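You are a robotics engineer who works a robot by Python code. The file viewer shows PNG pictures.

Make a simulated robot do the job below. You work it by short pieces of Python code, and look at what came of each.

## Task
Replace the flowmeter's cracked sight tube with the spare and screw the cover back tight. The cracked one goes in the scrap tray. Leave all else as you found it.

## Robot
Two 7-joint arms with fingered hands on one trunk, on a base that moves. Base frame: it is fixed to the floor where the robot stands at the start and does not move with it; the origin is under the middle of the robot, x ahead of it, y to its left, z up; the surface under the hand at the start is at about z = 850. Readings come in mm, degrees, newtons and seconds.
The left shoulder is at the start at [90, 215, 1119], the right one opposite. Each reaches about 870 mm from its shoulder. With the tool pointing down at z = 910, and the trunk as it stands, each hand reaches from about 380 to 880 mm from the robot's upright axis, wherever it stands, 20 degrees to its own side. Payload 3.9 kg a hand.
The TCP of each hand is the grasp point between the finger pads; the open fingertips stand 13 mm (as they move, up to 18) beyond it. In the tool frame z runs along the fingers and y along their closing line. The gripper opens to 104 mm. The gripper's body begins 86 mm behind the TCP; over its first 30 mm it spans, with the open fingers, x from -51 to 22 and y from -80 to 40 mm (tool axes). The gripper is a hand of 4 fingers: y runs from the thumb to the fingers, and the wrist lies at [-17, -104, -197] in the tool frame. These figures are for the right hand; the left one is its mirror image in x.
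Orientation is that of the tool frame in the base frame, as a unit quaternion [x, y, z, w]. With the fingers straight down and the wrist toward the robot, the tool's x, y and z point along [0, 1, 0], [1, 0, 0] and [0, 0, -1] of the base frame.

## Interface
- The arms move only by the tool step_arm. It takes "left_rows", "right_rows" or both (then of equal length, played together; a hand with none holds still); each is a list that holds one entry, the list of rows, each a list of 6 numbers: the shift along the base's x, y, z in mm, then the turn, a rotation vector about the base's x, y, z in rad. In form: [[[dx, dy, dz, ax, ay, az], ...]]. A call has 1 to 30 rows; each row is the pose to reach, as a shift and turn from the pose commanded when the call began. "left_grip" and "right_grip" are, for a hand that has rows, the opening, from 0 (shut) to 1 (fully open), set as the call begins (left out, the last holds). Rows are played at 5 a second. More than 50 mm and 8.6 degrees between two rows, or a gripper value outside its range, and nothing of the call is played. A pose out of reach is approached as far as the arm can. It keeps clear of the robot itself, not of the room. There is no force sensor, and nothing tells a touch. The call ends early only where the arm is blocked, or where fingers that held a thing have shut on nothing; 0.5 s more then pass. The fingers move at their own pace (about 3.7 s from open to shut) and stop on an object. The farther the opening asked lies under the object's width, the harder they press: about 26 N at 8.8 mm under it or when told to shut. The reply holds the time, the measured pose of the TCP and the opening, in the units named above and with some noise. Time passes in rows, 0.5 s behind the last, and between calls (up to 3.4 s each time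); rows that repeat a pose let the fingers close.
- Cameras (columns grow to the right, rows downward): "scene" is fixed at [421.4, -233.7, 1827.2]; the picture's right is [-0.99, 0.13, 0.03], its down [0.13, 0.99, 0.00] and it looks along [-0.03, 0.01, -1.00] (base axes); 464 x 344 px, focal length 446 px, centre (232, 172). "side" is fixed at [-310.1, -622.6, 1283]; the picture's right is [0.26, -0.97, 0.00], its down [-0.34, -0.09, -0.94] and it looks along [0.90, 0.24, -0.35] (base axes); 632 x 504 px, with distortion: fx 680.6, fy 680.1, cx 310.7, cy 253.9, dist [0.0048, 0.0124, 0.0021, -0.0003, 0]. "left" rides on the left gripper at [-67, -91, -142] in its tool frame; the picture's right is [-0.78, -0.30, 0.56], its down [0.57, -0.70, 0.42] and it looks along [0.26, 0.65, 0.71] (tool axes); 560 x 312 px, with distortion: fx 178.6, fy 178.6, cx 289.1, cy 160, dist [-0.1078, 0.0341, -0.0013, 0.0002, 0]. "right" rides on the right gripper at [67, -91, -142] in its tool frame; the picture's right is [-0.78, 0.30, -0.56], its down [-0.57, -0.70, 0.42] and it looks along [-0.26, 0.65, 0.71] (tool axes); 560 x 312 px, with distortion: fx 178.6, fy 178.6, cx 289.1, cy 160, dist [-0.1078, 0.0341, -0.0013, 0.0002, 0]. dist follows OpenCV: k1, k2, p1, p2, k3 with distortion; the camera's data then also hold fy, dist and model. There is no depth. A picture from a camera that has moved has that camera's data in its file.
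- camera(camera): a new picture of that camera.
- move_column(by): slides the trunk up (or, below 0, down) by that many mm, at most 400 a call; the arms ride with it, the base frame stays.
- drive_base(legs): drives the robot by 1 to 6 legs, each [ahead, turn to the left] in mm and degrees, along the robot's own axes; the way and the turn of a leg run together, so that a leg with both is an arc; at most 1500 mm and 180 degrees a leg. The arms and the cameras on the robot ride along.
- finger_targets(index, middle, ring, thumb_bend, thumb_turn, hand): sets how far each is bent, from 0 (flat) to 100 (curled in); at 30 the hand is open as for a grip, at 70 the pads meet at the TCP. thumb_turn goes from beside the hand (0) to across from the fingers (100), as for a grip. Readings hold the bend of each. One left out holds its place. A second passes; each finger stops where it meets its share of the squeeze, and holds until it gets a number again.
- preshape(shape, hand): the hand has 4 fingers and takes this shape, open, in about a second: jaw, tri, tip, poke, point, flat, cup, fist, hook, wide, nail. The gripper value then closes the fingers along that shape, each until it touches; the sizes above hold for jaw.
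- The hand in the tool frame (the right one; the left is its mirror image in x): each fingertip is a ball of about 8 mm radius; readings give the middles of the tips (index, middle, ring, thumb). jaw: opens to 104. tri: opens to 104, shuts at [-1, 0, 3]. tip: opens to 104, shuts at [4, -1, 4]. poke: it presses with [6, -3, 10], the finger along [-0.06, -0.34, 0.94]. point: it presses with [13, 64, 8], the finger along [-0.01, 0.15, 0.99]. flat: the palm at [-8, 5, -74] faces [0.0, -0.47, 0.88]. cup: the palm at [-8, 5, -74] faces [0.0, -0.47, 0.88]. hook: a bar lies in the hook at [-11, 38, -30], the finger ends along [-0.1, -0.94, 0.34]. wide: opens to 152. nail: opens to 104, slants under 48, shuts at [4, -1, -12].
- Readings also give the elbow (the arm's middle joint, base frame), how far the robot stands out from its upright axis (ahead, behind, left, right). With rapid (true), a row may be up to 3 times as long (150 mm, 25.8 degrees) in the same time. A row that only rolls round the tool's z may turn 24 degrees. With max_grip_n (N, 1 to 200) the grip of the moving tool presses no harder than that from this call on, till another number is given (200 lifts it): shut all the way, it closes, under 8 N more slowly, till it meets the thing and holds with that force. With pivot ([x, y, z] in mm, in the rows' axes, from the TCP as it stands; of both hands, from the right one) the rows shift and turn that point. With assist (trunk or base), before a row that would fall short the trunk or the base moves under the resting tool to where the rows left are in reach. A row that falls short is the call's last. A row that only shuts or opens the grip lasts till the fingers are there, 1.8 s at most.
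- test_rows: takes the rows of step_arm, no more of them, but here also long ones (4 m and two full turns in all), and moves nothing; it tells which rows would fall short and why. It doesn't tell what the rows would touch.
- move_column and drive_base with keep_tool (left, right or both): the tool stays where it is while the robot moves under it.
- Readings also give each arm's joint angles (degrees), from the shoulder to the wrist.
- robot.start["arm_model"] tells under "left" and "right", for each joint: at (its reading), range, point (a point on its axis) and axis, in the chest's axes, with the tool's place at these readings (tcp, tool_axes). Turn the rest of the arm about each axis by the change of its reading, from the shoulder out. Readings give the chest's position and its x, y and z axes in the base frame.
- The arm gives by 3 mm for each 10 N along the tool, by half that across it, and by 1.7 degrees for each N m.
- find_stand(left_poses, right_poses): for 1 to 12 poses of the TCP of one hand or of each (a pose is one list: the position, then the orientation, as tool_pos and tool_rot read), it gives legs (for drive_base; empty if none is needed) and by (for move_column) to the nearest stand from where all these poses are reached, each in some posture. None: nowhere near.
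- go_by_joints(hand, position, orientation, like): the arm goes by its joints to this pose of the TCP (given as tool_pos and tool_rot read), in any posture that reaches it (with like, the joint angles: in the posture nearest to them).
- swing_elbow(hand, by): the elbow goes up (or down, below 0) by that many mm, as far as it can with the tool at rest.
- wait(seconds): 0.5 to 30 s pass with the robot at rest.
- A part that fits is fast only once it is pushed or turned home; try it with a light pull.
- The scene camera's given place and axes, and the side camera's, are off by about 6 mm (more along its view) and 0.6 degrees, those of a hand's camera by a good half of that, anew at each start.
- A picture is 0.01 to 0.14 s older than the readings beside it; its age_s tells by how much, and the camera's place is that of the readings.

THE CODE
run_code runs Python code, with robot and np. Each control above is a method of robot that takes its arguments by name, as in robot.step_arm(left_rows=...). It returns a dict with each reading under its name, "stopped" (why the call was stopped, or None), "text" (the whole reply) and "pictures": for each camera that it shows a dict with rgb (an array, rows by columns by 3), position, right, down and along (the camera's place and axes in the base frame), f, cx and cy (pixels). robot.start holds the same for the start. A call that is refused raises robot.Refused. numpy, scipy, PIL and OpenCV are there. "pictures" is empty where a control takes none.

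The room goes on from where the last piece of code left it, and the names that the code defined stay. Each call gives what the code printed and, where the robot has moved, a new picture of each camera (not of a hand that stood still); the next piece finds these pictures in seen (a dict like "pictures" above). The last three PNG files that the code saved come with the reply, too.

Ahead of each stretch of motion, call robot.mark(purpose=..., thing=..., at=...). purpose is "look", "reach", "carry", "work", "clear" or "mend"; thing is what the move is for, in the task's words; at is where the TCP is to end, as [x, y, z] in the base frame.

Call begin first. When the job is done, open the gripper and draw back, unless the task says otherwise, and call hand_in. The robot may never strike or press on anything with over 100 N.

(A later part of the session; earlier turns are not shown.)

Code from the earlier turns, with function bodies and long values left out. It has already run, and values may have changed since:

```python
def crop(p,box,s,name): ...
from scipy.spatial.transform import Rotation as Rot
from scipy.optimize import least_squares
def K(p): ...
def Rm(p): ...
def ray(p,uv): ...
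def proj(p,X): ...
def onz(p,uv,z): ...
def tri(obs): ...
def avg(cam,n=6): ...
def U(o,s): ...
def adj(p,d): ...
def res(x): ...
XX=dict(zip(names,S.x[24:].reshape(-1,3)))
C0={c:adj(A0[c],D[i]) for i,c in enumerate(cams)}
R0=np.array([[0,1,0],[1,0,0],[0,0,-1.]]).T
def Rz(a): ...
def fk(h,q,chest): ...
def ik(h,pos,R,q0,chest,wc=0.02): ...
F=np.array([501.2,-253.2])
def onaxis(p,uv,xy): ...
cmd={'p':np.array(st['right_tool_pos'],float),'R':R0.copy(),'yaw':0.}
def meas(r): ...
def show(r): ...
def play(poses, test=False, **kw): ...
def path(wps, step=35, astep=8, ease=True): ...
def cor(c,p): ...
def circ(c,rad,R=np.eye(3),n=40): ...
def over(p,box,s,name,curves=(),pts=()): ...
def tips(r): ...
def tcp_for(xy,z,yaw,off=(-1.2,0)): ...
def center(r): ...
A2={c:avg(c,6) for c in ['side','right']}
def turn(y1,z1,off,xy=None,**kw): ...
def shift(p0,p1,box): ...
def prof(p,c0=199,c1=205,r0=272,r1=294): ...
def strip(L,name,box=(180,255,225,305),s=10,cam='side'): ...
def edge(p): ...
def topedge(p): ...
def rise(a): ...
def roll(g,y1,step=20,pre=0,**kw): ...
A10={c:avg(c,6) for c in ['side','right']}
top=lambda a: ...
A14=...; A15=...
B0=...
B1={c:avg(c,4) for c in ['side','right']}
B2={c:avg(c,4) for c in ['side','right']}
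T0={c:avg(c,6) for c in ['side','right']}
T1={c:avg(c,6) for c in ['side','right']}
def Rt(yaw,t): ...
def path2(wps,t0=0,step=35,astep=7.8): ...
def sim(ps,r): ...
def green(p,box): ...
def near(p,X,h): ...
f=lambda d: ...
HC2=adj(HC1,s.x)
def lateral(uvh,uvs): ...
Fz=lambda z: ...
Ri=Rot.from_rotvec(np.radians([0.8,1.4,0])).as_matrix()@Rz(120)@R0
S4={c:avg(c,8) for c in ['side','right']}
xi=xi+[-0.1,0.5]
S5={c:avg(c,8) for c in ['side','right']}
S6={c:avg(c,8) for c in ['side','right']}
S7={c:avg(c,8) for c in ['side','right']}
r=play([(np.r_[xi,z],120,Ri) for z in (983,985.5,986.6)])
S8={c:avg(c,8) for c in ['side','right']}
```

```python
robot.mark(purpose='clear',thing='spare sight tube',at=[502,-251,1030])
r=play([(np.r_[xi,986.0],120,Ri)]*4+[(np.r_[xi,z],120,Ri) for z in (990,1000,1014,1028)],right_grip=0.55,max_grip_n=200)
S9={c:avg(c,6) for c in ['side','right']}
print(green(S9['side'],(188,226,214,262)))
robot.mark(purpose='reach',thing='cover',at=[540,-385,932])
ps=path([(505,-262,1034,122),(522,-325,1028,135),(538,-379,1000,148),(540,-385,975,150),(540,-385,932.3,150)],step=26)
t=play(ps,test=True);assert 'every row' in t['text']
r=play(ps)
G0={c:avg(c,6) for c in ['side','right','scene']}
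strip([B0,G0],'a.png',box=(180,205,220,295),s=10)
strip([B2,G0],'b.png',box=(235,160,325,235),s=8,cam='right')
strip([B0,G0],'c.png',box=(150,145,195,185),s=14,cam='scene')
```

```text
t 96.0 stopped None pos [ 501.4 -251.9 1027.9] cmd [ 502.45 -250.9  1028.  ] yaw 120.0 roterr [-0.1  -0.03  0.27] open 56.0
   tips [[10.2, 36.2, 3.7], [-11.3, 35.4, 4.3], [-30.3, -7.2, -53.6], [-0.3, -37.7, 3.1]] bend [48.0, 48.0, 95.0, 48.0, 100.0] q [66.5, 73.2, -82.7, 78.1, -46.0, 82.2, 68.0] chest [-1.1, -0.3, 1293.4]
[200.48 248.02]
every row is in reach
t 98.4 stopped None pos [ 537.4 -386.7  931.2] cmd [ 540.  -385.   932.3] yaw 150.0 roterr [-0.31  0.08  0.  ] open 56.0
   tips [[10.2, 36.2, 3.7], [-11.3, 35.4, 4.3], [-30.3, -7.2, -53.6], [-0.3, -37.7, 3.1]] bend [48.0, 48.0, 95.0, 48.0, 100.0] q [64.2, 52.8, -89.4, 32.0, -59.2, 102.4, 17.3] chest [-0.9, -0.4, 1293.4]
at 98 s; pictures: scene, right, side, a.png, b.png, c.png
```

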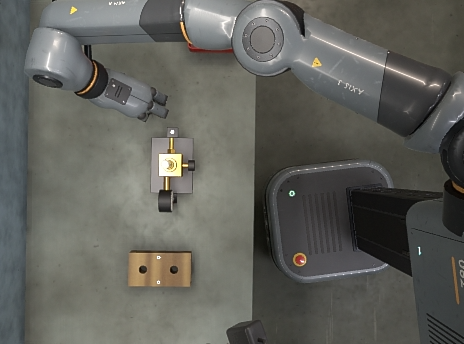

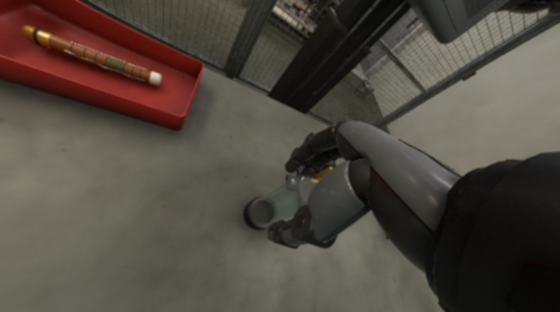

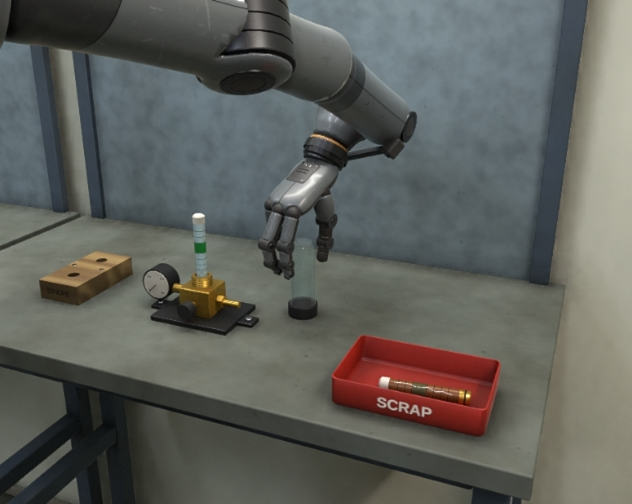

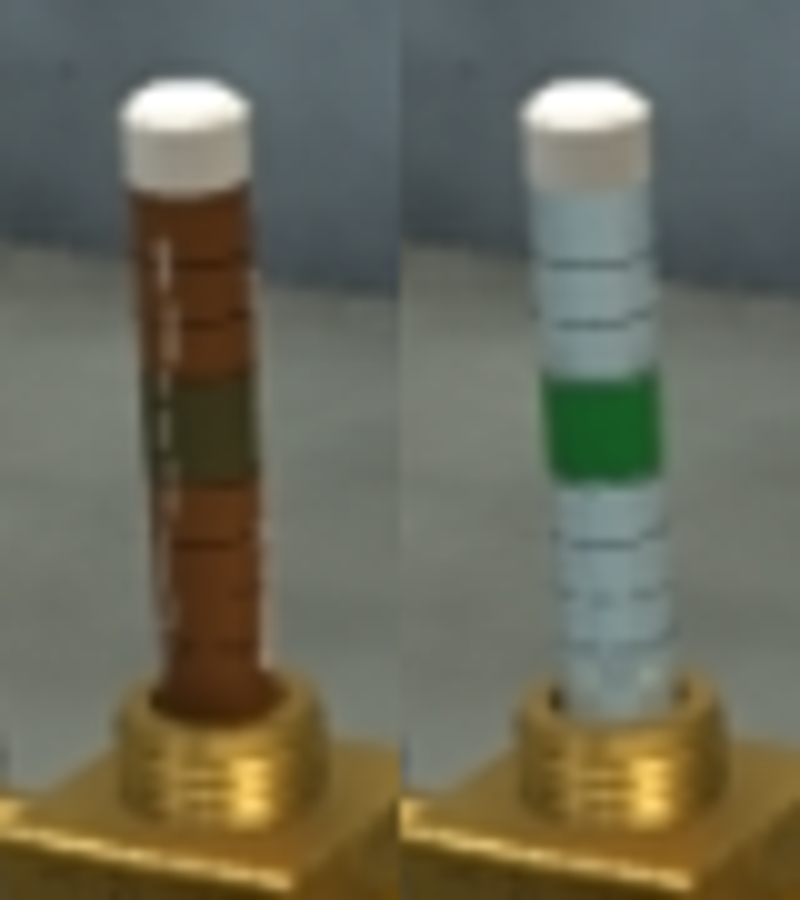

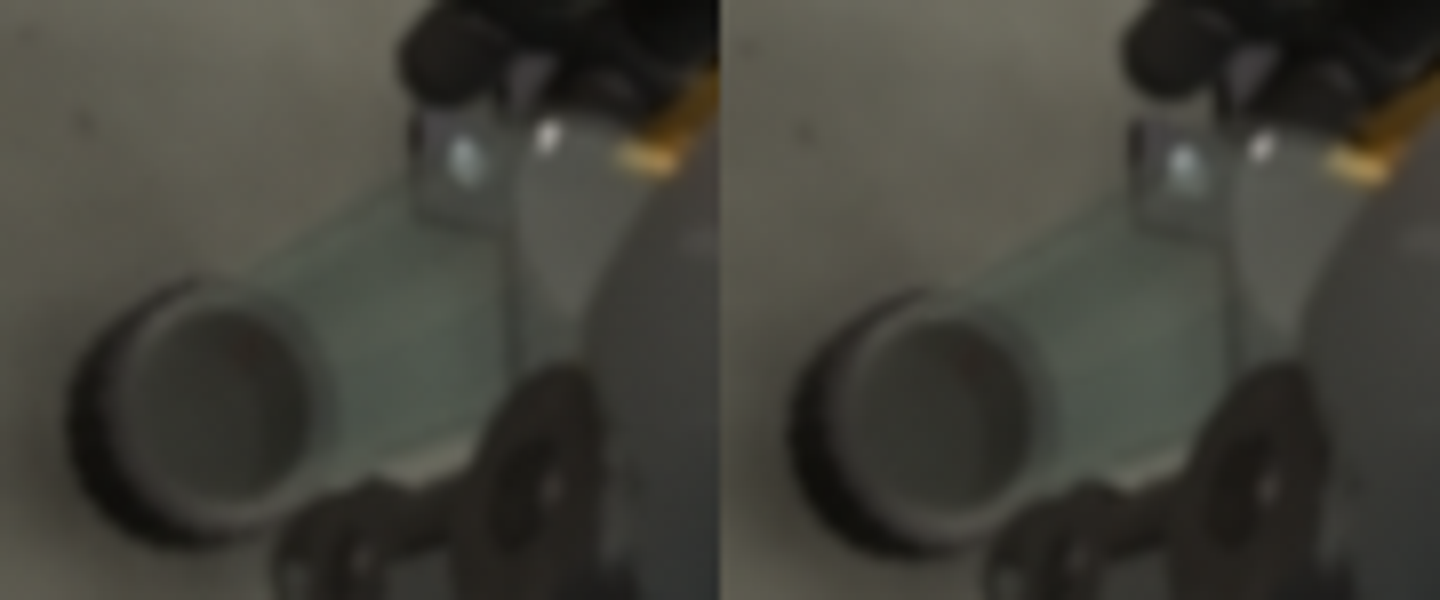

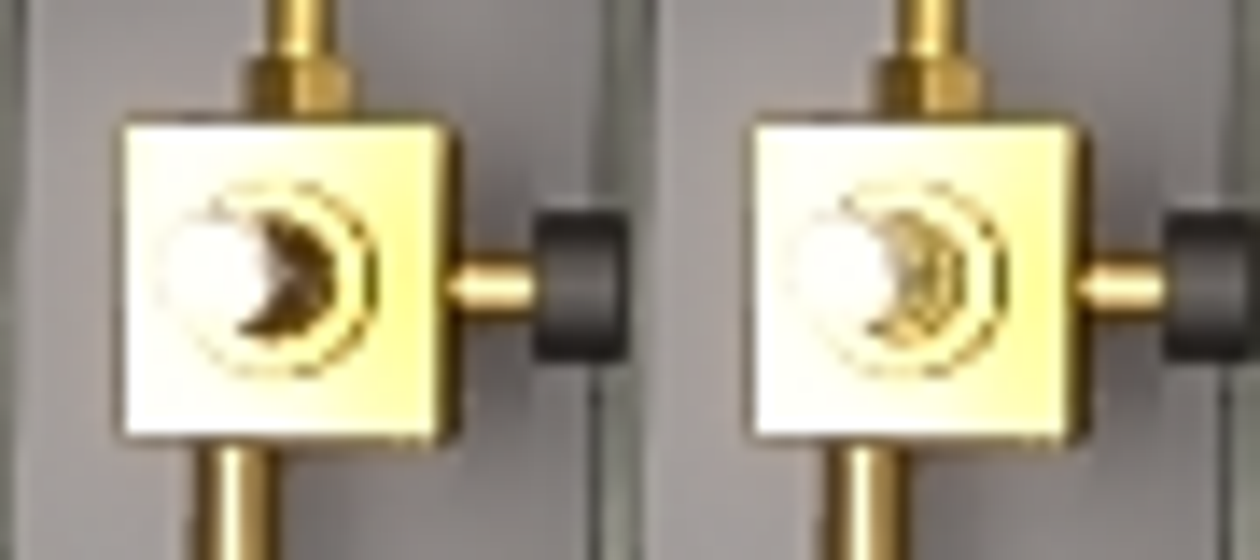

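```python
gC=np.array([541.2,-384.6,932.0])
r=play([(gC,150)]*7,right_grip=0.0);center(r)
if r['right_opening']>28: r=play([(gC,150)]*2);center(r)
G1={c:avg(c,6) for c in ['side','right']}
assert 19<r['right_opening']<30
robot.mark(purpose='carry',thing='cover',at=[500.6,-250.1,986])
ps=path([(541,-384,955,150),(537,-372,1040,172),(523,-325,1098,203),(504,-262,1106,235),(500.8,-250.1,1098,245)],step=28)
t=play(ps,test=True);assert 'every row' in t['text']
r=play(ps);center(r)
G2={c:avg(c,6) for c in ['side','right','left']}
strip([B1,G1,G2],'b.png',box=(230,170,310,240),s=7,cam='right')
over(cor('side',G2['side']),(160,110,240,290),6,'a.png',[circ(np.r_[F,1098-80.5],21),circ(np.r_[F,1098-63.7],21),circ(np.r_[F,1098+20],17)])
```

```text
t 100.3 stopped None pos [ 539.8 -386.7  931.9] cmd [ 541.2 -384.6  932. ] yaw 150.0 roterr [-0.31  0.08 -0.16] open 25.8
   tips [[9.9, 19.2, 4.7], [-10.6, 20.4, 4.5], [-30.1, -6.3, -58.7], [-0.1, -23.4, 1.2]] bend [61.0, 61.0, 98.0, 60.0, 100.0] q [64.3, 52.5, -89.4, 31.5, -59.2, 102.5, 17.3] chest [-0.9, -0.4, 1293.4]
   centre tool [-1.54 -0.59] rad 22.9 base [ 541.08 -385.68  928.89]
every row is in reach
t 103.8 stopped None pos [ 501.  -250.5 1097.2] cmd [ 500.8 -250.1 1098. ] yaw 245.0 roterr [ 0.22 -0.05 -0.07] open 24.3
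   tips [[9.9, 19.2, 4.7], [-10.6, 20.4, 4.5], [-30.6, -4.7, -64.5], [-0.1, -23.4, 1.2]] bend [60.0, 61.0, 100.0, 60.0, 100.0] q [103.3, 63.1, -107.4, 92.0, -82.6, 104.2, -23.3] chest [0.4, -0.3, 1293.5]
   centre tool [-1.54 -0.59] rad 22.9 base [ 499.85 -249.3  1094.2 ]
at 104 s; pictures: scene, right, side, b.png, a.png
```

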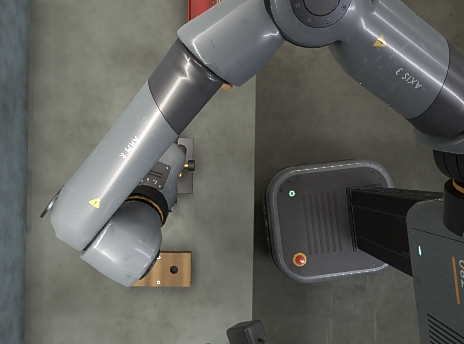

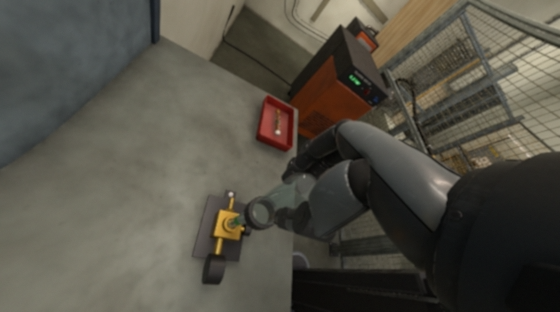

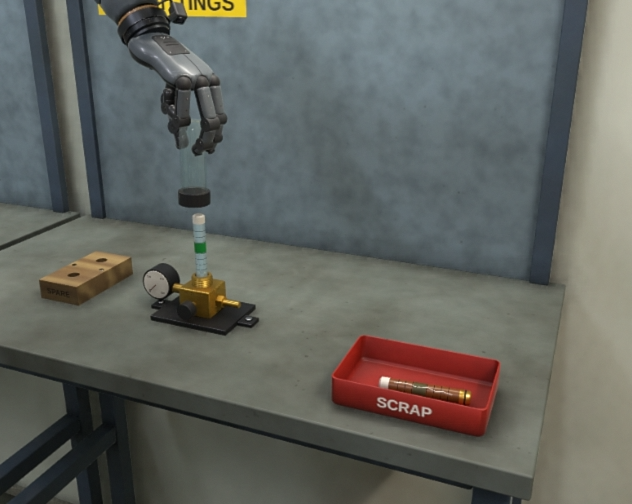

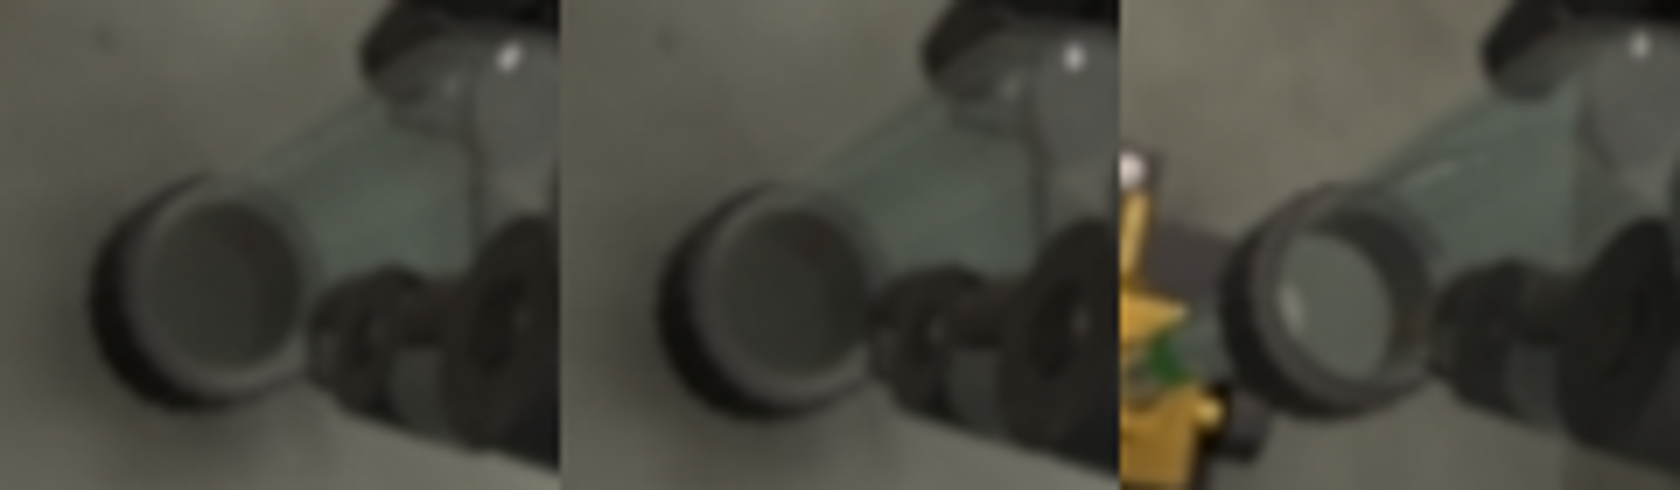

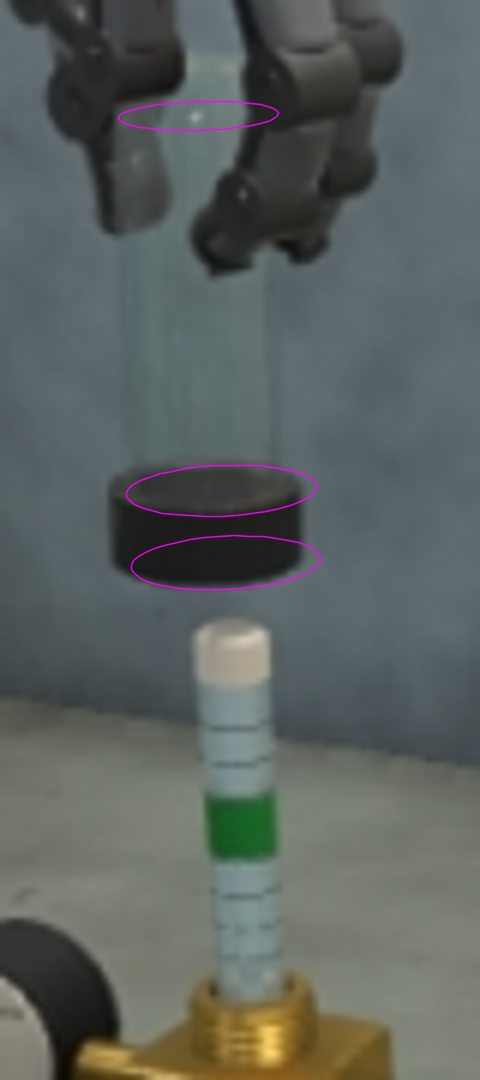

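```python
from scipy.ndimage import map_coordinates
def fitcollar(p,z=80.3,c0=(0,0),angs=np.arange(-120,15,8)):
    g=p['rgb'].astype(float).mean(2);c=np.array(c0,float)
    for it in range(3):
        pts=[]
        for a in np.radians(angs):
            rs=np.arange(17,26,.1);X=np.c_[c[0]+rs*np.cos(a),c[1]+rs*np.sin(a),0*rs+z]
            uv=proj(HC2,X)-.5;v=map_coordinates(g,[uv[:,1],uv[:,0]],order=3)
            pts.append(X[np.argmax(np.gradient(v)),:2])
        pts=np.array(pts)
        s=least_squares(lambda c:np.linalg.norm(pts-c,axis=1)-20.8,c,loss='soft_l1',f_scale=.3);c=s.x
    return c,s.fun.std().round(2)
for n,a,z in [('A10',A10,80.7),('A14',A14,80.5),('A15',A15,80.3),('B0',B0,80.3),('B1',B1,80.3),('B2',B2,78.5),('G0',G0,80),('G1',G1,80),('G2',G2,80)]:
    print(n,fitcollar(a['right'],z))
def sideedges(p,row,c0,c1,sgn=1):
    g=p['rgb'].astype(float)[row-2:row+3].mean(0).mean(1);xs=np.arange(c0,c1,.05);v=np.gradient(map_coordinates(g,[xs-.5],order=3))
    l,r_=xs[np.argmin(v)],xs[np.argmax(v)];return l,r_,onaxis(C0['side'],((l+r_)/2,row+.5),F)
print(sideedges(G2['side'],198,172,218),sideedges(A14['side'],272,182,222),sideedges(A15['side'],271,182,222))
hc=dict(HC2);hc['rgb']=G2['right']['rgb']
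over(hc,(205,165,335,245),10,'a.png',[circ([0,0,80],21),circ([0,0,63.2],21),circ([0,0,1098-914.5],13.5),circ([0,0,-21],17)])
im=G2['side']['rgb'][112:212,170:220].astype(float);im=np.clip((im-50)*3,0,255).astype(np.uint8)
q=cor('side',G2['side']);q['rgb']=np.clip((q['rgb'].astype(float)-50)*3,0,255).astype(np.uint8)
over(q,(170,112,220,212),10,'b.png',[circ(np.r_[F,z],17.4) for z in (1118,1075,1045)])
```

```text
A10 (array([-1.53,  2.79]), np.float64(0.28))
A14 (array([-1.38,  1.84]), np.float64(0.3))
A15 (array([-1.32,  1.62]), np.float64(0.24))
B0 (array([-2.23,  0.9 ]), np.float64(0.22))
B1 (array([-1.63,  0.98]), np.float64(0.15))
B2 (array([-1.78,  0.88]), np.float64(0.2))
G0 (array([-3.32,  0.13]), np.float64(0.24))
G1 (array([-3.7 ,  0.15]), np.float64(0.18))
G2 (array([-3.94,  0.23]), np.float64(1.24))
(np.float64(178.25000000000142), np.float64(210.2500000000087), (np.float64(1024.9), np.float64(4.0))) (np.float64(186.15000000000094), np.float64(216.95000000000795), (np.float64(917.1), np.float64(0.4))) (np.float64(185.9500000000009), np.float64(216.40000000000782), (np.float64(918.6), np.float64(0.8)))
at 104 s; pictures: a.png, b.png
```

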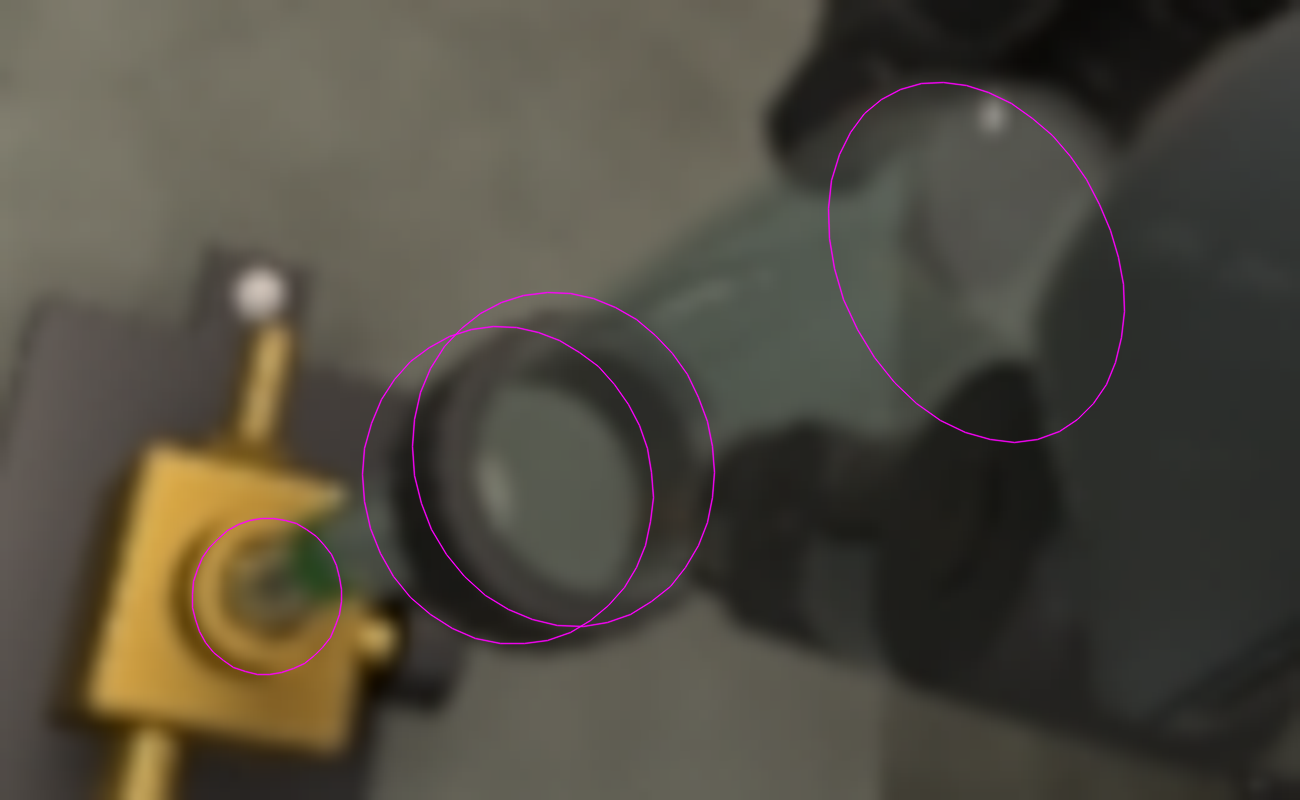

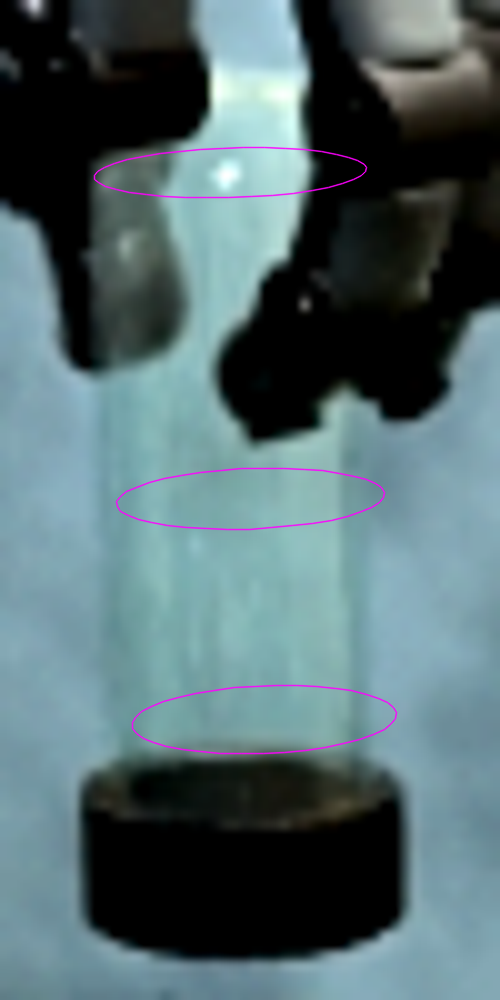

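```python
Rk=Rot.from_rotvec(np.radians([-1.55,-0.55,0])).as_matrix()@Rz(245)@R0
ck=np.array([-1.2,-0.5,0])
Fa=np.array([500.7,-250.3])
def cpose(z,yaw=245):
    R=Rz(yaw-245)@Rk;return (np.r_[Fa,z]-R@ck,yaw,R)
r=play([cpose(z) for z in (1094,1086,1072,1052,1030,1012,1003,999)]);center(r)
G3={c:avg(c,8) for c in ['side','right','left']}
print(sideedges(G3['side'],264,180,222),fitcollar(G3['right']),green(G3['side'],(188,226,214,256)))
strip([A14,A15,G3],'a.png',box=(180,205,225,305),s=10)
strip([A14,A15,G3],'b.png',box=(232,185,287,240),s=10,cam='right')
crop(G3['left'],(420,160,490,220),12,'c.png')
```

```text
t 105.8 stopped None pos [ 500.2 -251.1  997.6] cmd [ 501.58 -251.26  999.03] yaw 245.0 roterr [-0.03  0.31  0.04] open 24.3
   tips [[9.9, 19.2, 4.7], [-10.6, 20.4, 4.5], [-30.6, -4.7, -64.5], [-0.1, -23.4, 1.2]] bend [60.0, 61.0, 100.0, 60.0, 100.0] q [94.6, 55.5, -111.1, 87.8, -86.8, 95.3, -18.7] chest [0.5, -0.2, 1293.2]
   centre tool [-1.54 -0.59] rad 22.9 base [ 499.06 -250.    994.56]
(np.float64(186.00000000000136), np.float64(216.80000000000837), (np.float64(929.1), np.float64(-0.1))) (array([-2.82, -1.14]), np.float64(1.42)) [200.85 248.13]
at 106 s; pictures: scene, right, side, a.png, b.png, c.png
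```

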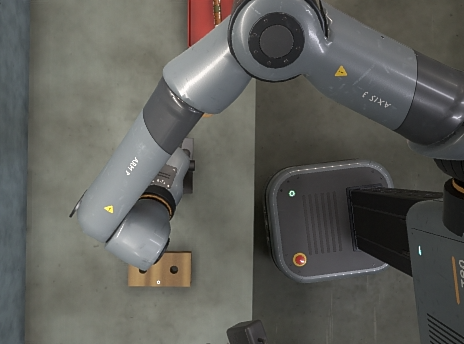

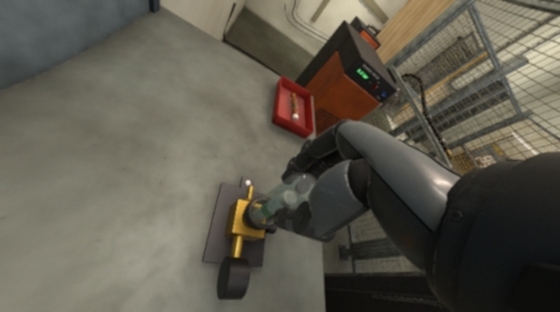

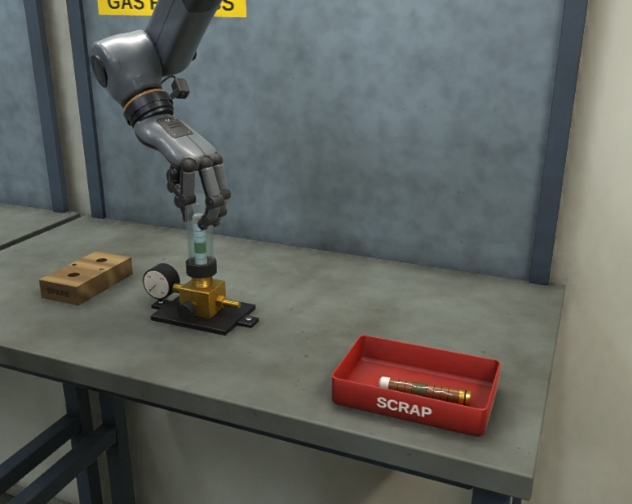

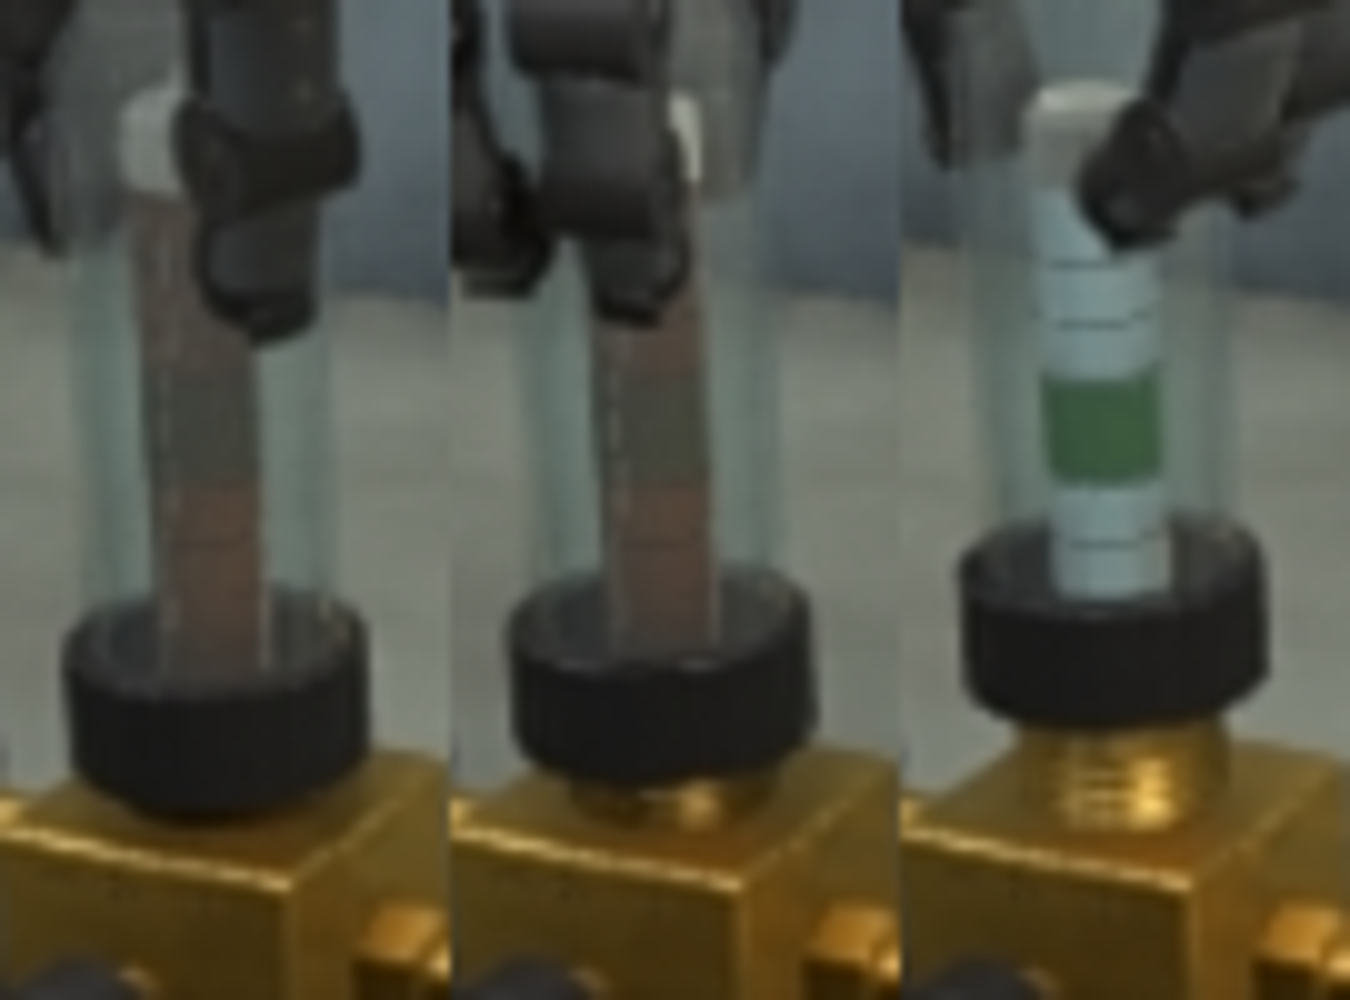

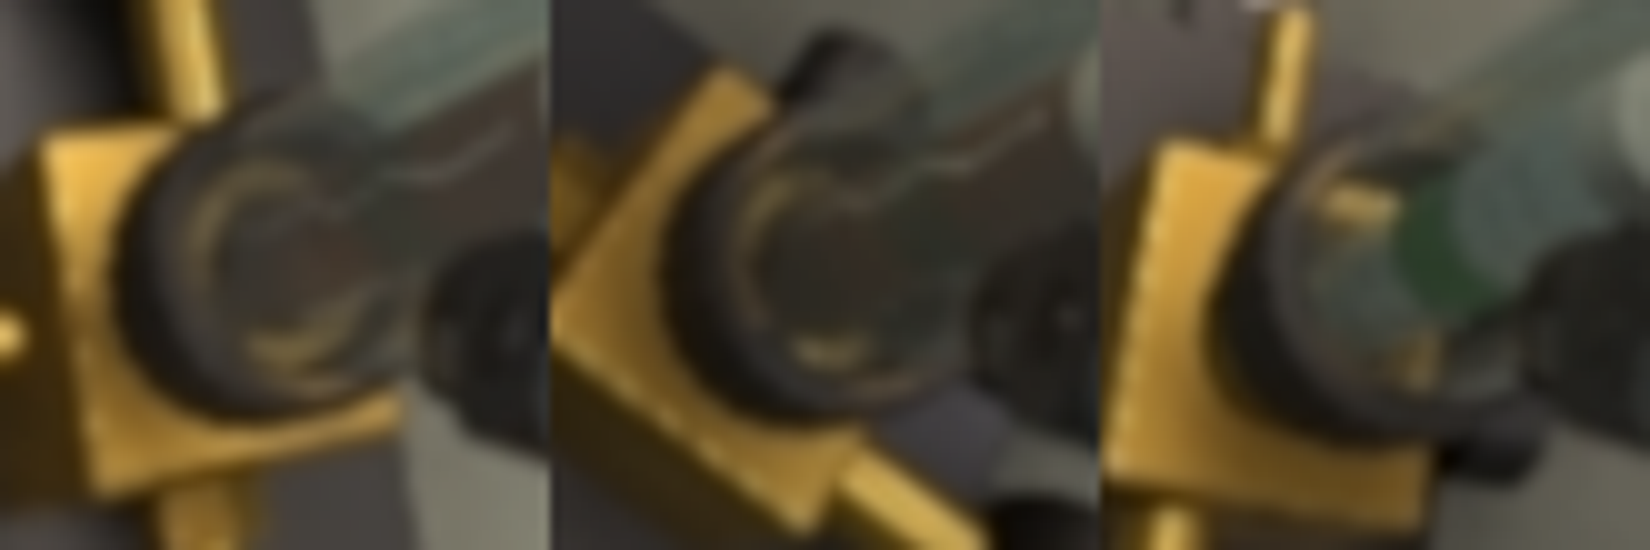

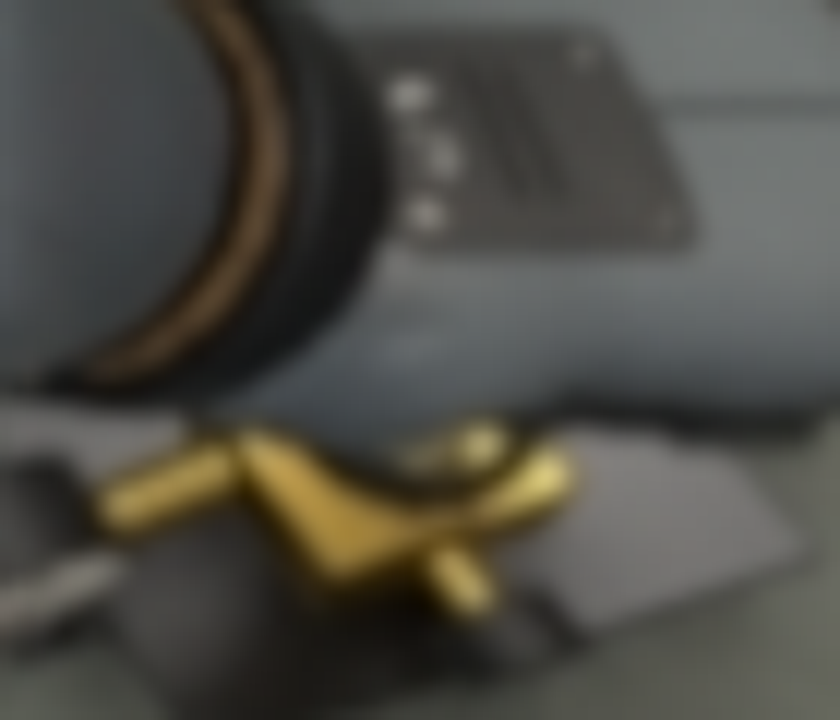

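```python
BR=np.array([XX[k] for k in ['brFR','brBR','brBL','brFL']]);BR[:,2]=899.5
PL=np.array([XX[k] for k in ['plFR','plBR','plBL','plFL']]);PL[:,2]=857.8
def hview(a,p,R,name,zc,dxy=(0,0),dc=(0,0)):
    hc=dict(HC2);hc['rgb']=a['right']['rgb']
    o=np.r_[Fa-F+np.array(dxy),0]
    T=lambda X:(X+o-p)@R
    over(hc,(225,182,290,247),14,name,[T(BR[[0,1,2,3,0]]),T(circ(np.r_[F+dc,zc],21)),T(circ(np.r_[F+dc,zc+16.8],21))])
hview(A14,np.array([500.5,-250.6,985.3]),Rz(45)@R0,'a.png',905)
hview(G3,np.array([501.2,-251.2,998.2]),cmd['R'],'b.png',918)
hview(A15,np.array([500.4,-250.3,988.7]),Rz(180)@R0,'c.png',908.2)
print(G3['right']['position']-cmd['R']@np.array([67.5,-90.8,-142.5]))
```

```text
[ 500.12 -252.01  997.36]
at 106 s; pictures: a.png, b.png, c.png
```

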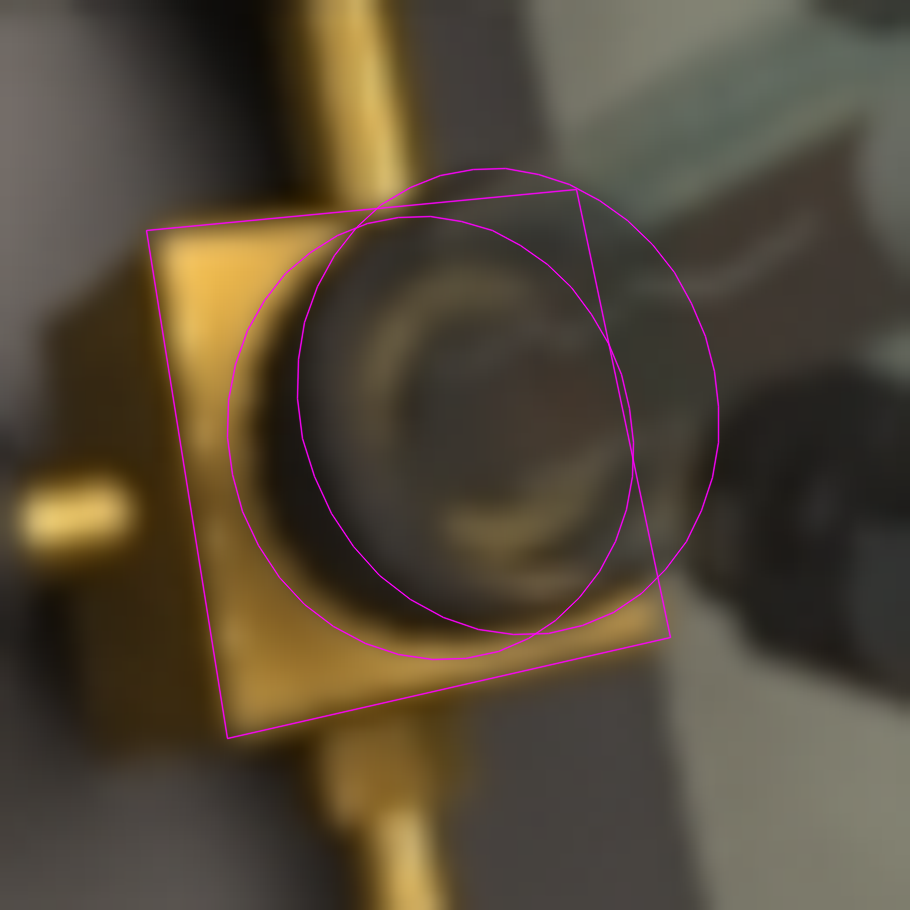

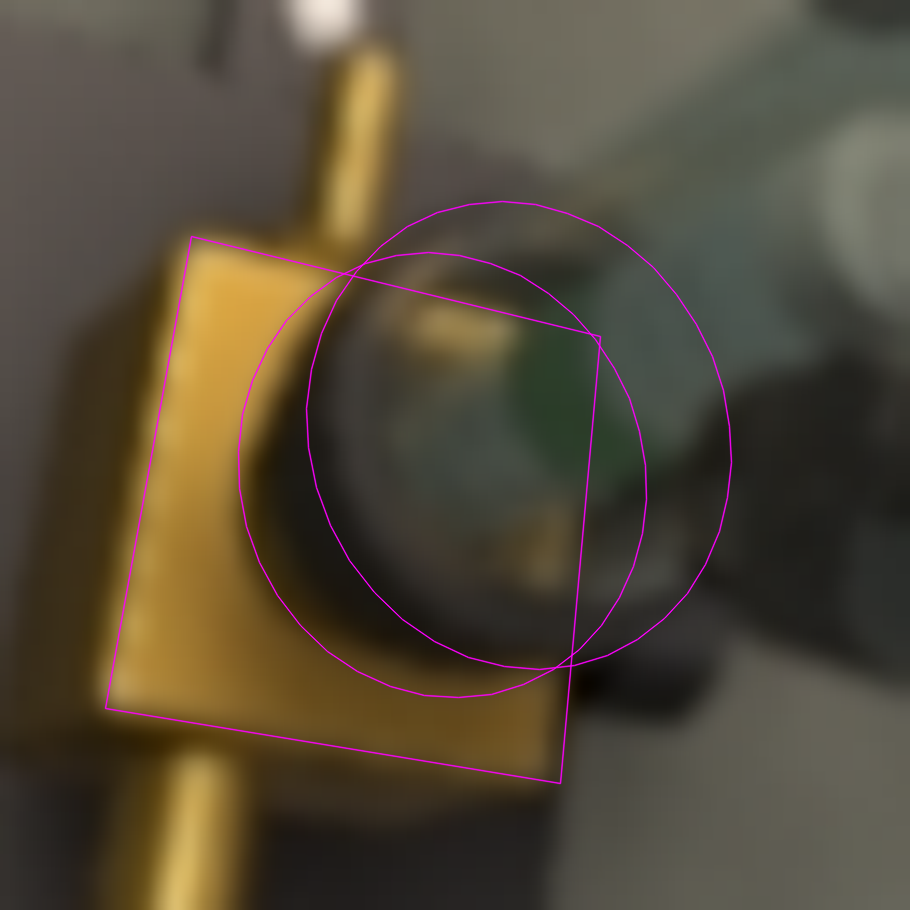

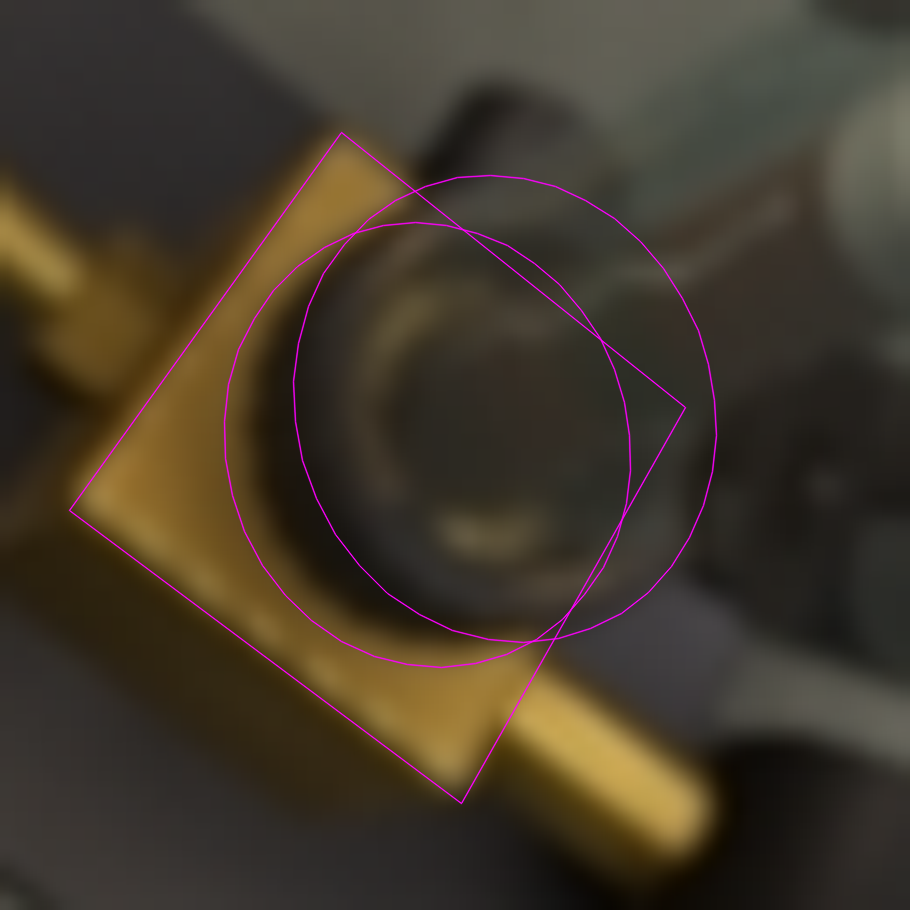

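```python
Fa=Fa+[1.1,0.9]
r=play([cpose(z) for z in (997,994,991,988,986,984.8)]);center(r)
G4={c:avg(c,8) for c in ['side','right']}
rise(G4);print(sideedges(G4['side'],272,182,222),green(G4['side'],(188,226,214,256)))
strip([A14,G3,G4],'a.png',box=(180,205,225,305),s=10)
strip([A14,G3,G4],'b.png',box=(232,185,287,240),s=10,cam='right')
```

```text
t 107.4 stopped None pos [ 502.2 -250.5  986.2] cmd [ 502.68 -250.36  984.83] yaw 245.0 roterr [-0.08  0.09 -0.07] open 24.0
   tips [[9.9, 19.2, 4.7], [-10.6, 20.4, 4.5], [-30.6, -4.7, -64.5], [-0.1, -23.4, 1.2]] bend [61.0, 61.0, 100.0, 60.0, 100.0] q [93.3, 54.4, -111.3, 86.5, -87.3, 94.3, -18.6] chest [0.0, 1.1, 1293.2]
   centre tool [-1.54 -0.59] rad 22.9 base [ 501.08 -249.4   983.16]
rise 4.43 5.74 camz-142 986.2
(np.float64(186.15000000000094), np.float64(216.90000000000794), (np.float64(917.1), np.float64(0.4))) [201.07 248.35]
at 107 s; pictures: scene, right, side, a.png, b.png
```

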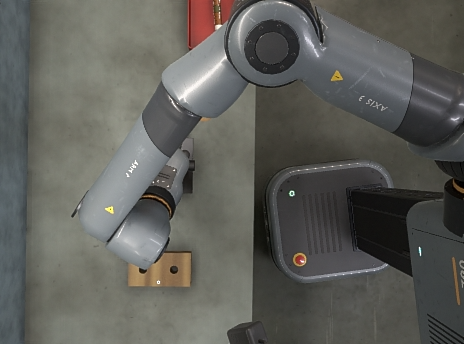

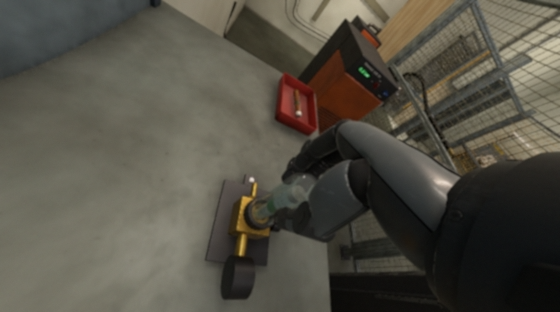

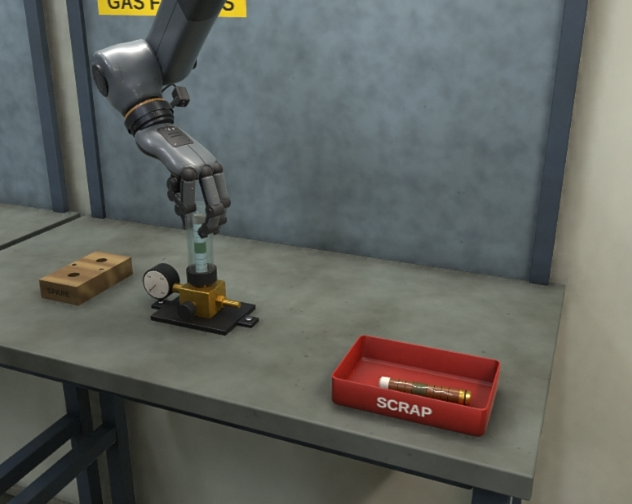

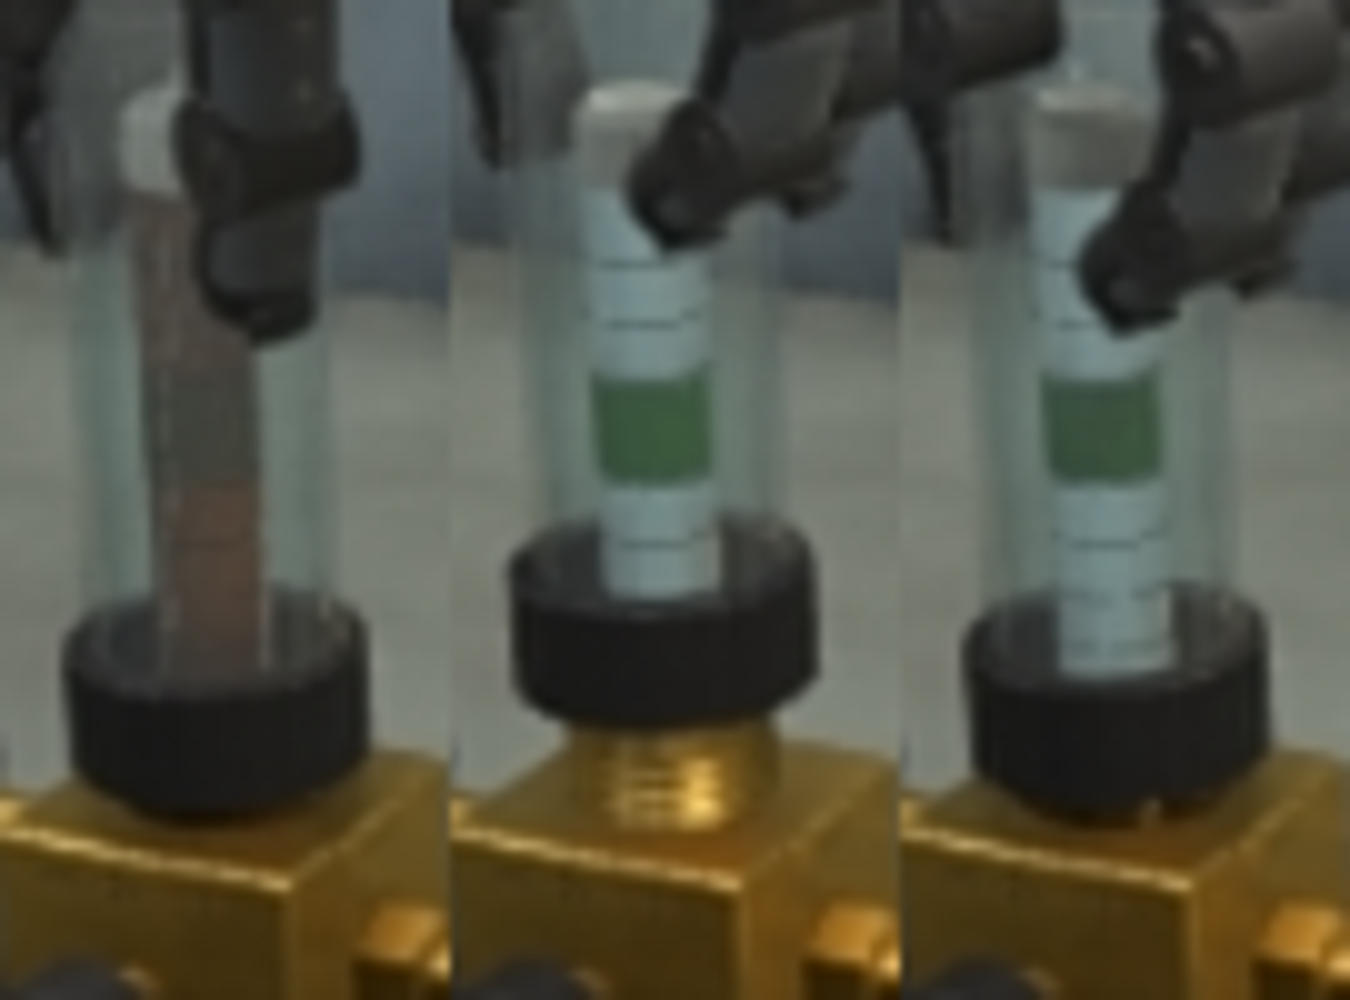

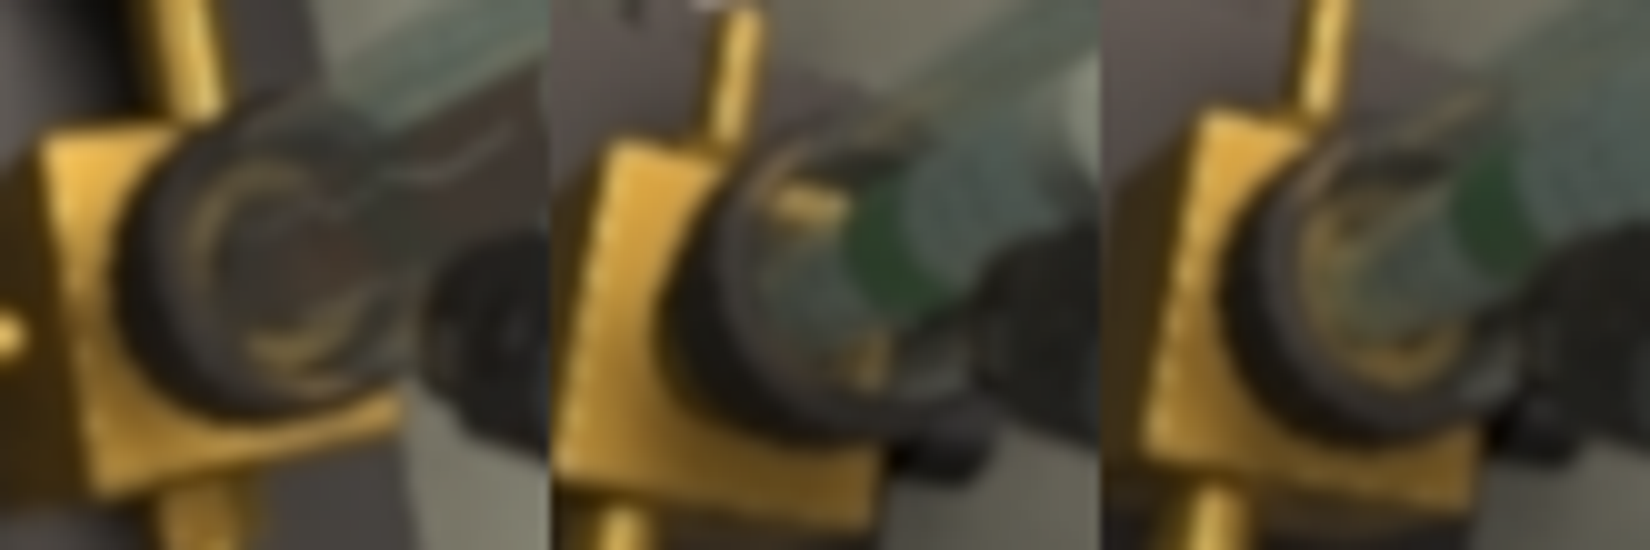

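```python
robot.mark(purpose='work',thing='cover',at=[500.6,-250.2,980])
Fa0=Fa.copy();ps=[]
for k in range(1,25):
    Fa=Fa0+(np.array([500.9,-250.1])-Fa0)*min(1,k/10)
    p_,y_,R_=cpose(984.8-1.1*k/24,245-200*k/24);ps.append((p_,y_,R_))
rows=[[float(x) for x in list(p_-cmd['p'])+[0,0,np.radians(y_-245)]] for p_,y_,R_ in ps]
t=robot.test_rows(right_rows=[rows]);assert 'every row' in t['text']
r=robot.step_arm(right_rows=[rows]);cmd.update(p=ps[-1][0],yaw=45.,R=ps[-1][2]);show(r);center(r)
G5={c:avg(c,8) for c in ['side','right']}
rise(G5);print(sideedges(G5['side'],274,182,222))
strip([A2,G4,G5],'a.png',box=(180,205,225,305),s=10)
```

```text
t 112.5 stopped None pos [ 501.6 -250.2  984.4] cmd [ 500.41 -248.9   983.73] yaw 45.0 roterr [ 0.36  0.05 -0.07] open 24.0
   tips [[9.9, 19.2, 4.7], [-10.6, 20.4, 4.5], [-30.6, -4.7, -64.5], [-0.2, -23.7, 2.7]] bend [61.0, 61.0, 100.0, 60.0, 100.0] q [76.2, 92.4, -109.3, 107.5, -46.2, 18.9, 127.3] chest [0.5, -0.1, 1295.2]
   centre tool [-1.55 -0.74] rad 23.0 base [ 502.17 -251.72  981.34]
rise 3.24 4.75 camz-142 983.8999999999999
(np.float64(186.30000000000098), np.float64(216.95000000000795), (np.float64(914.1), np.float64(0.4)))
at 112 s; pictures: scene, right, side, a.png
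```

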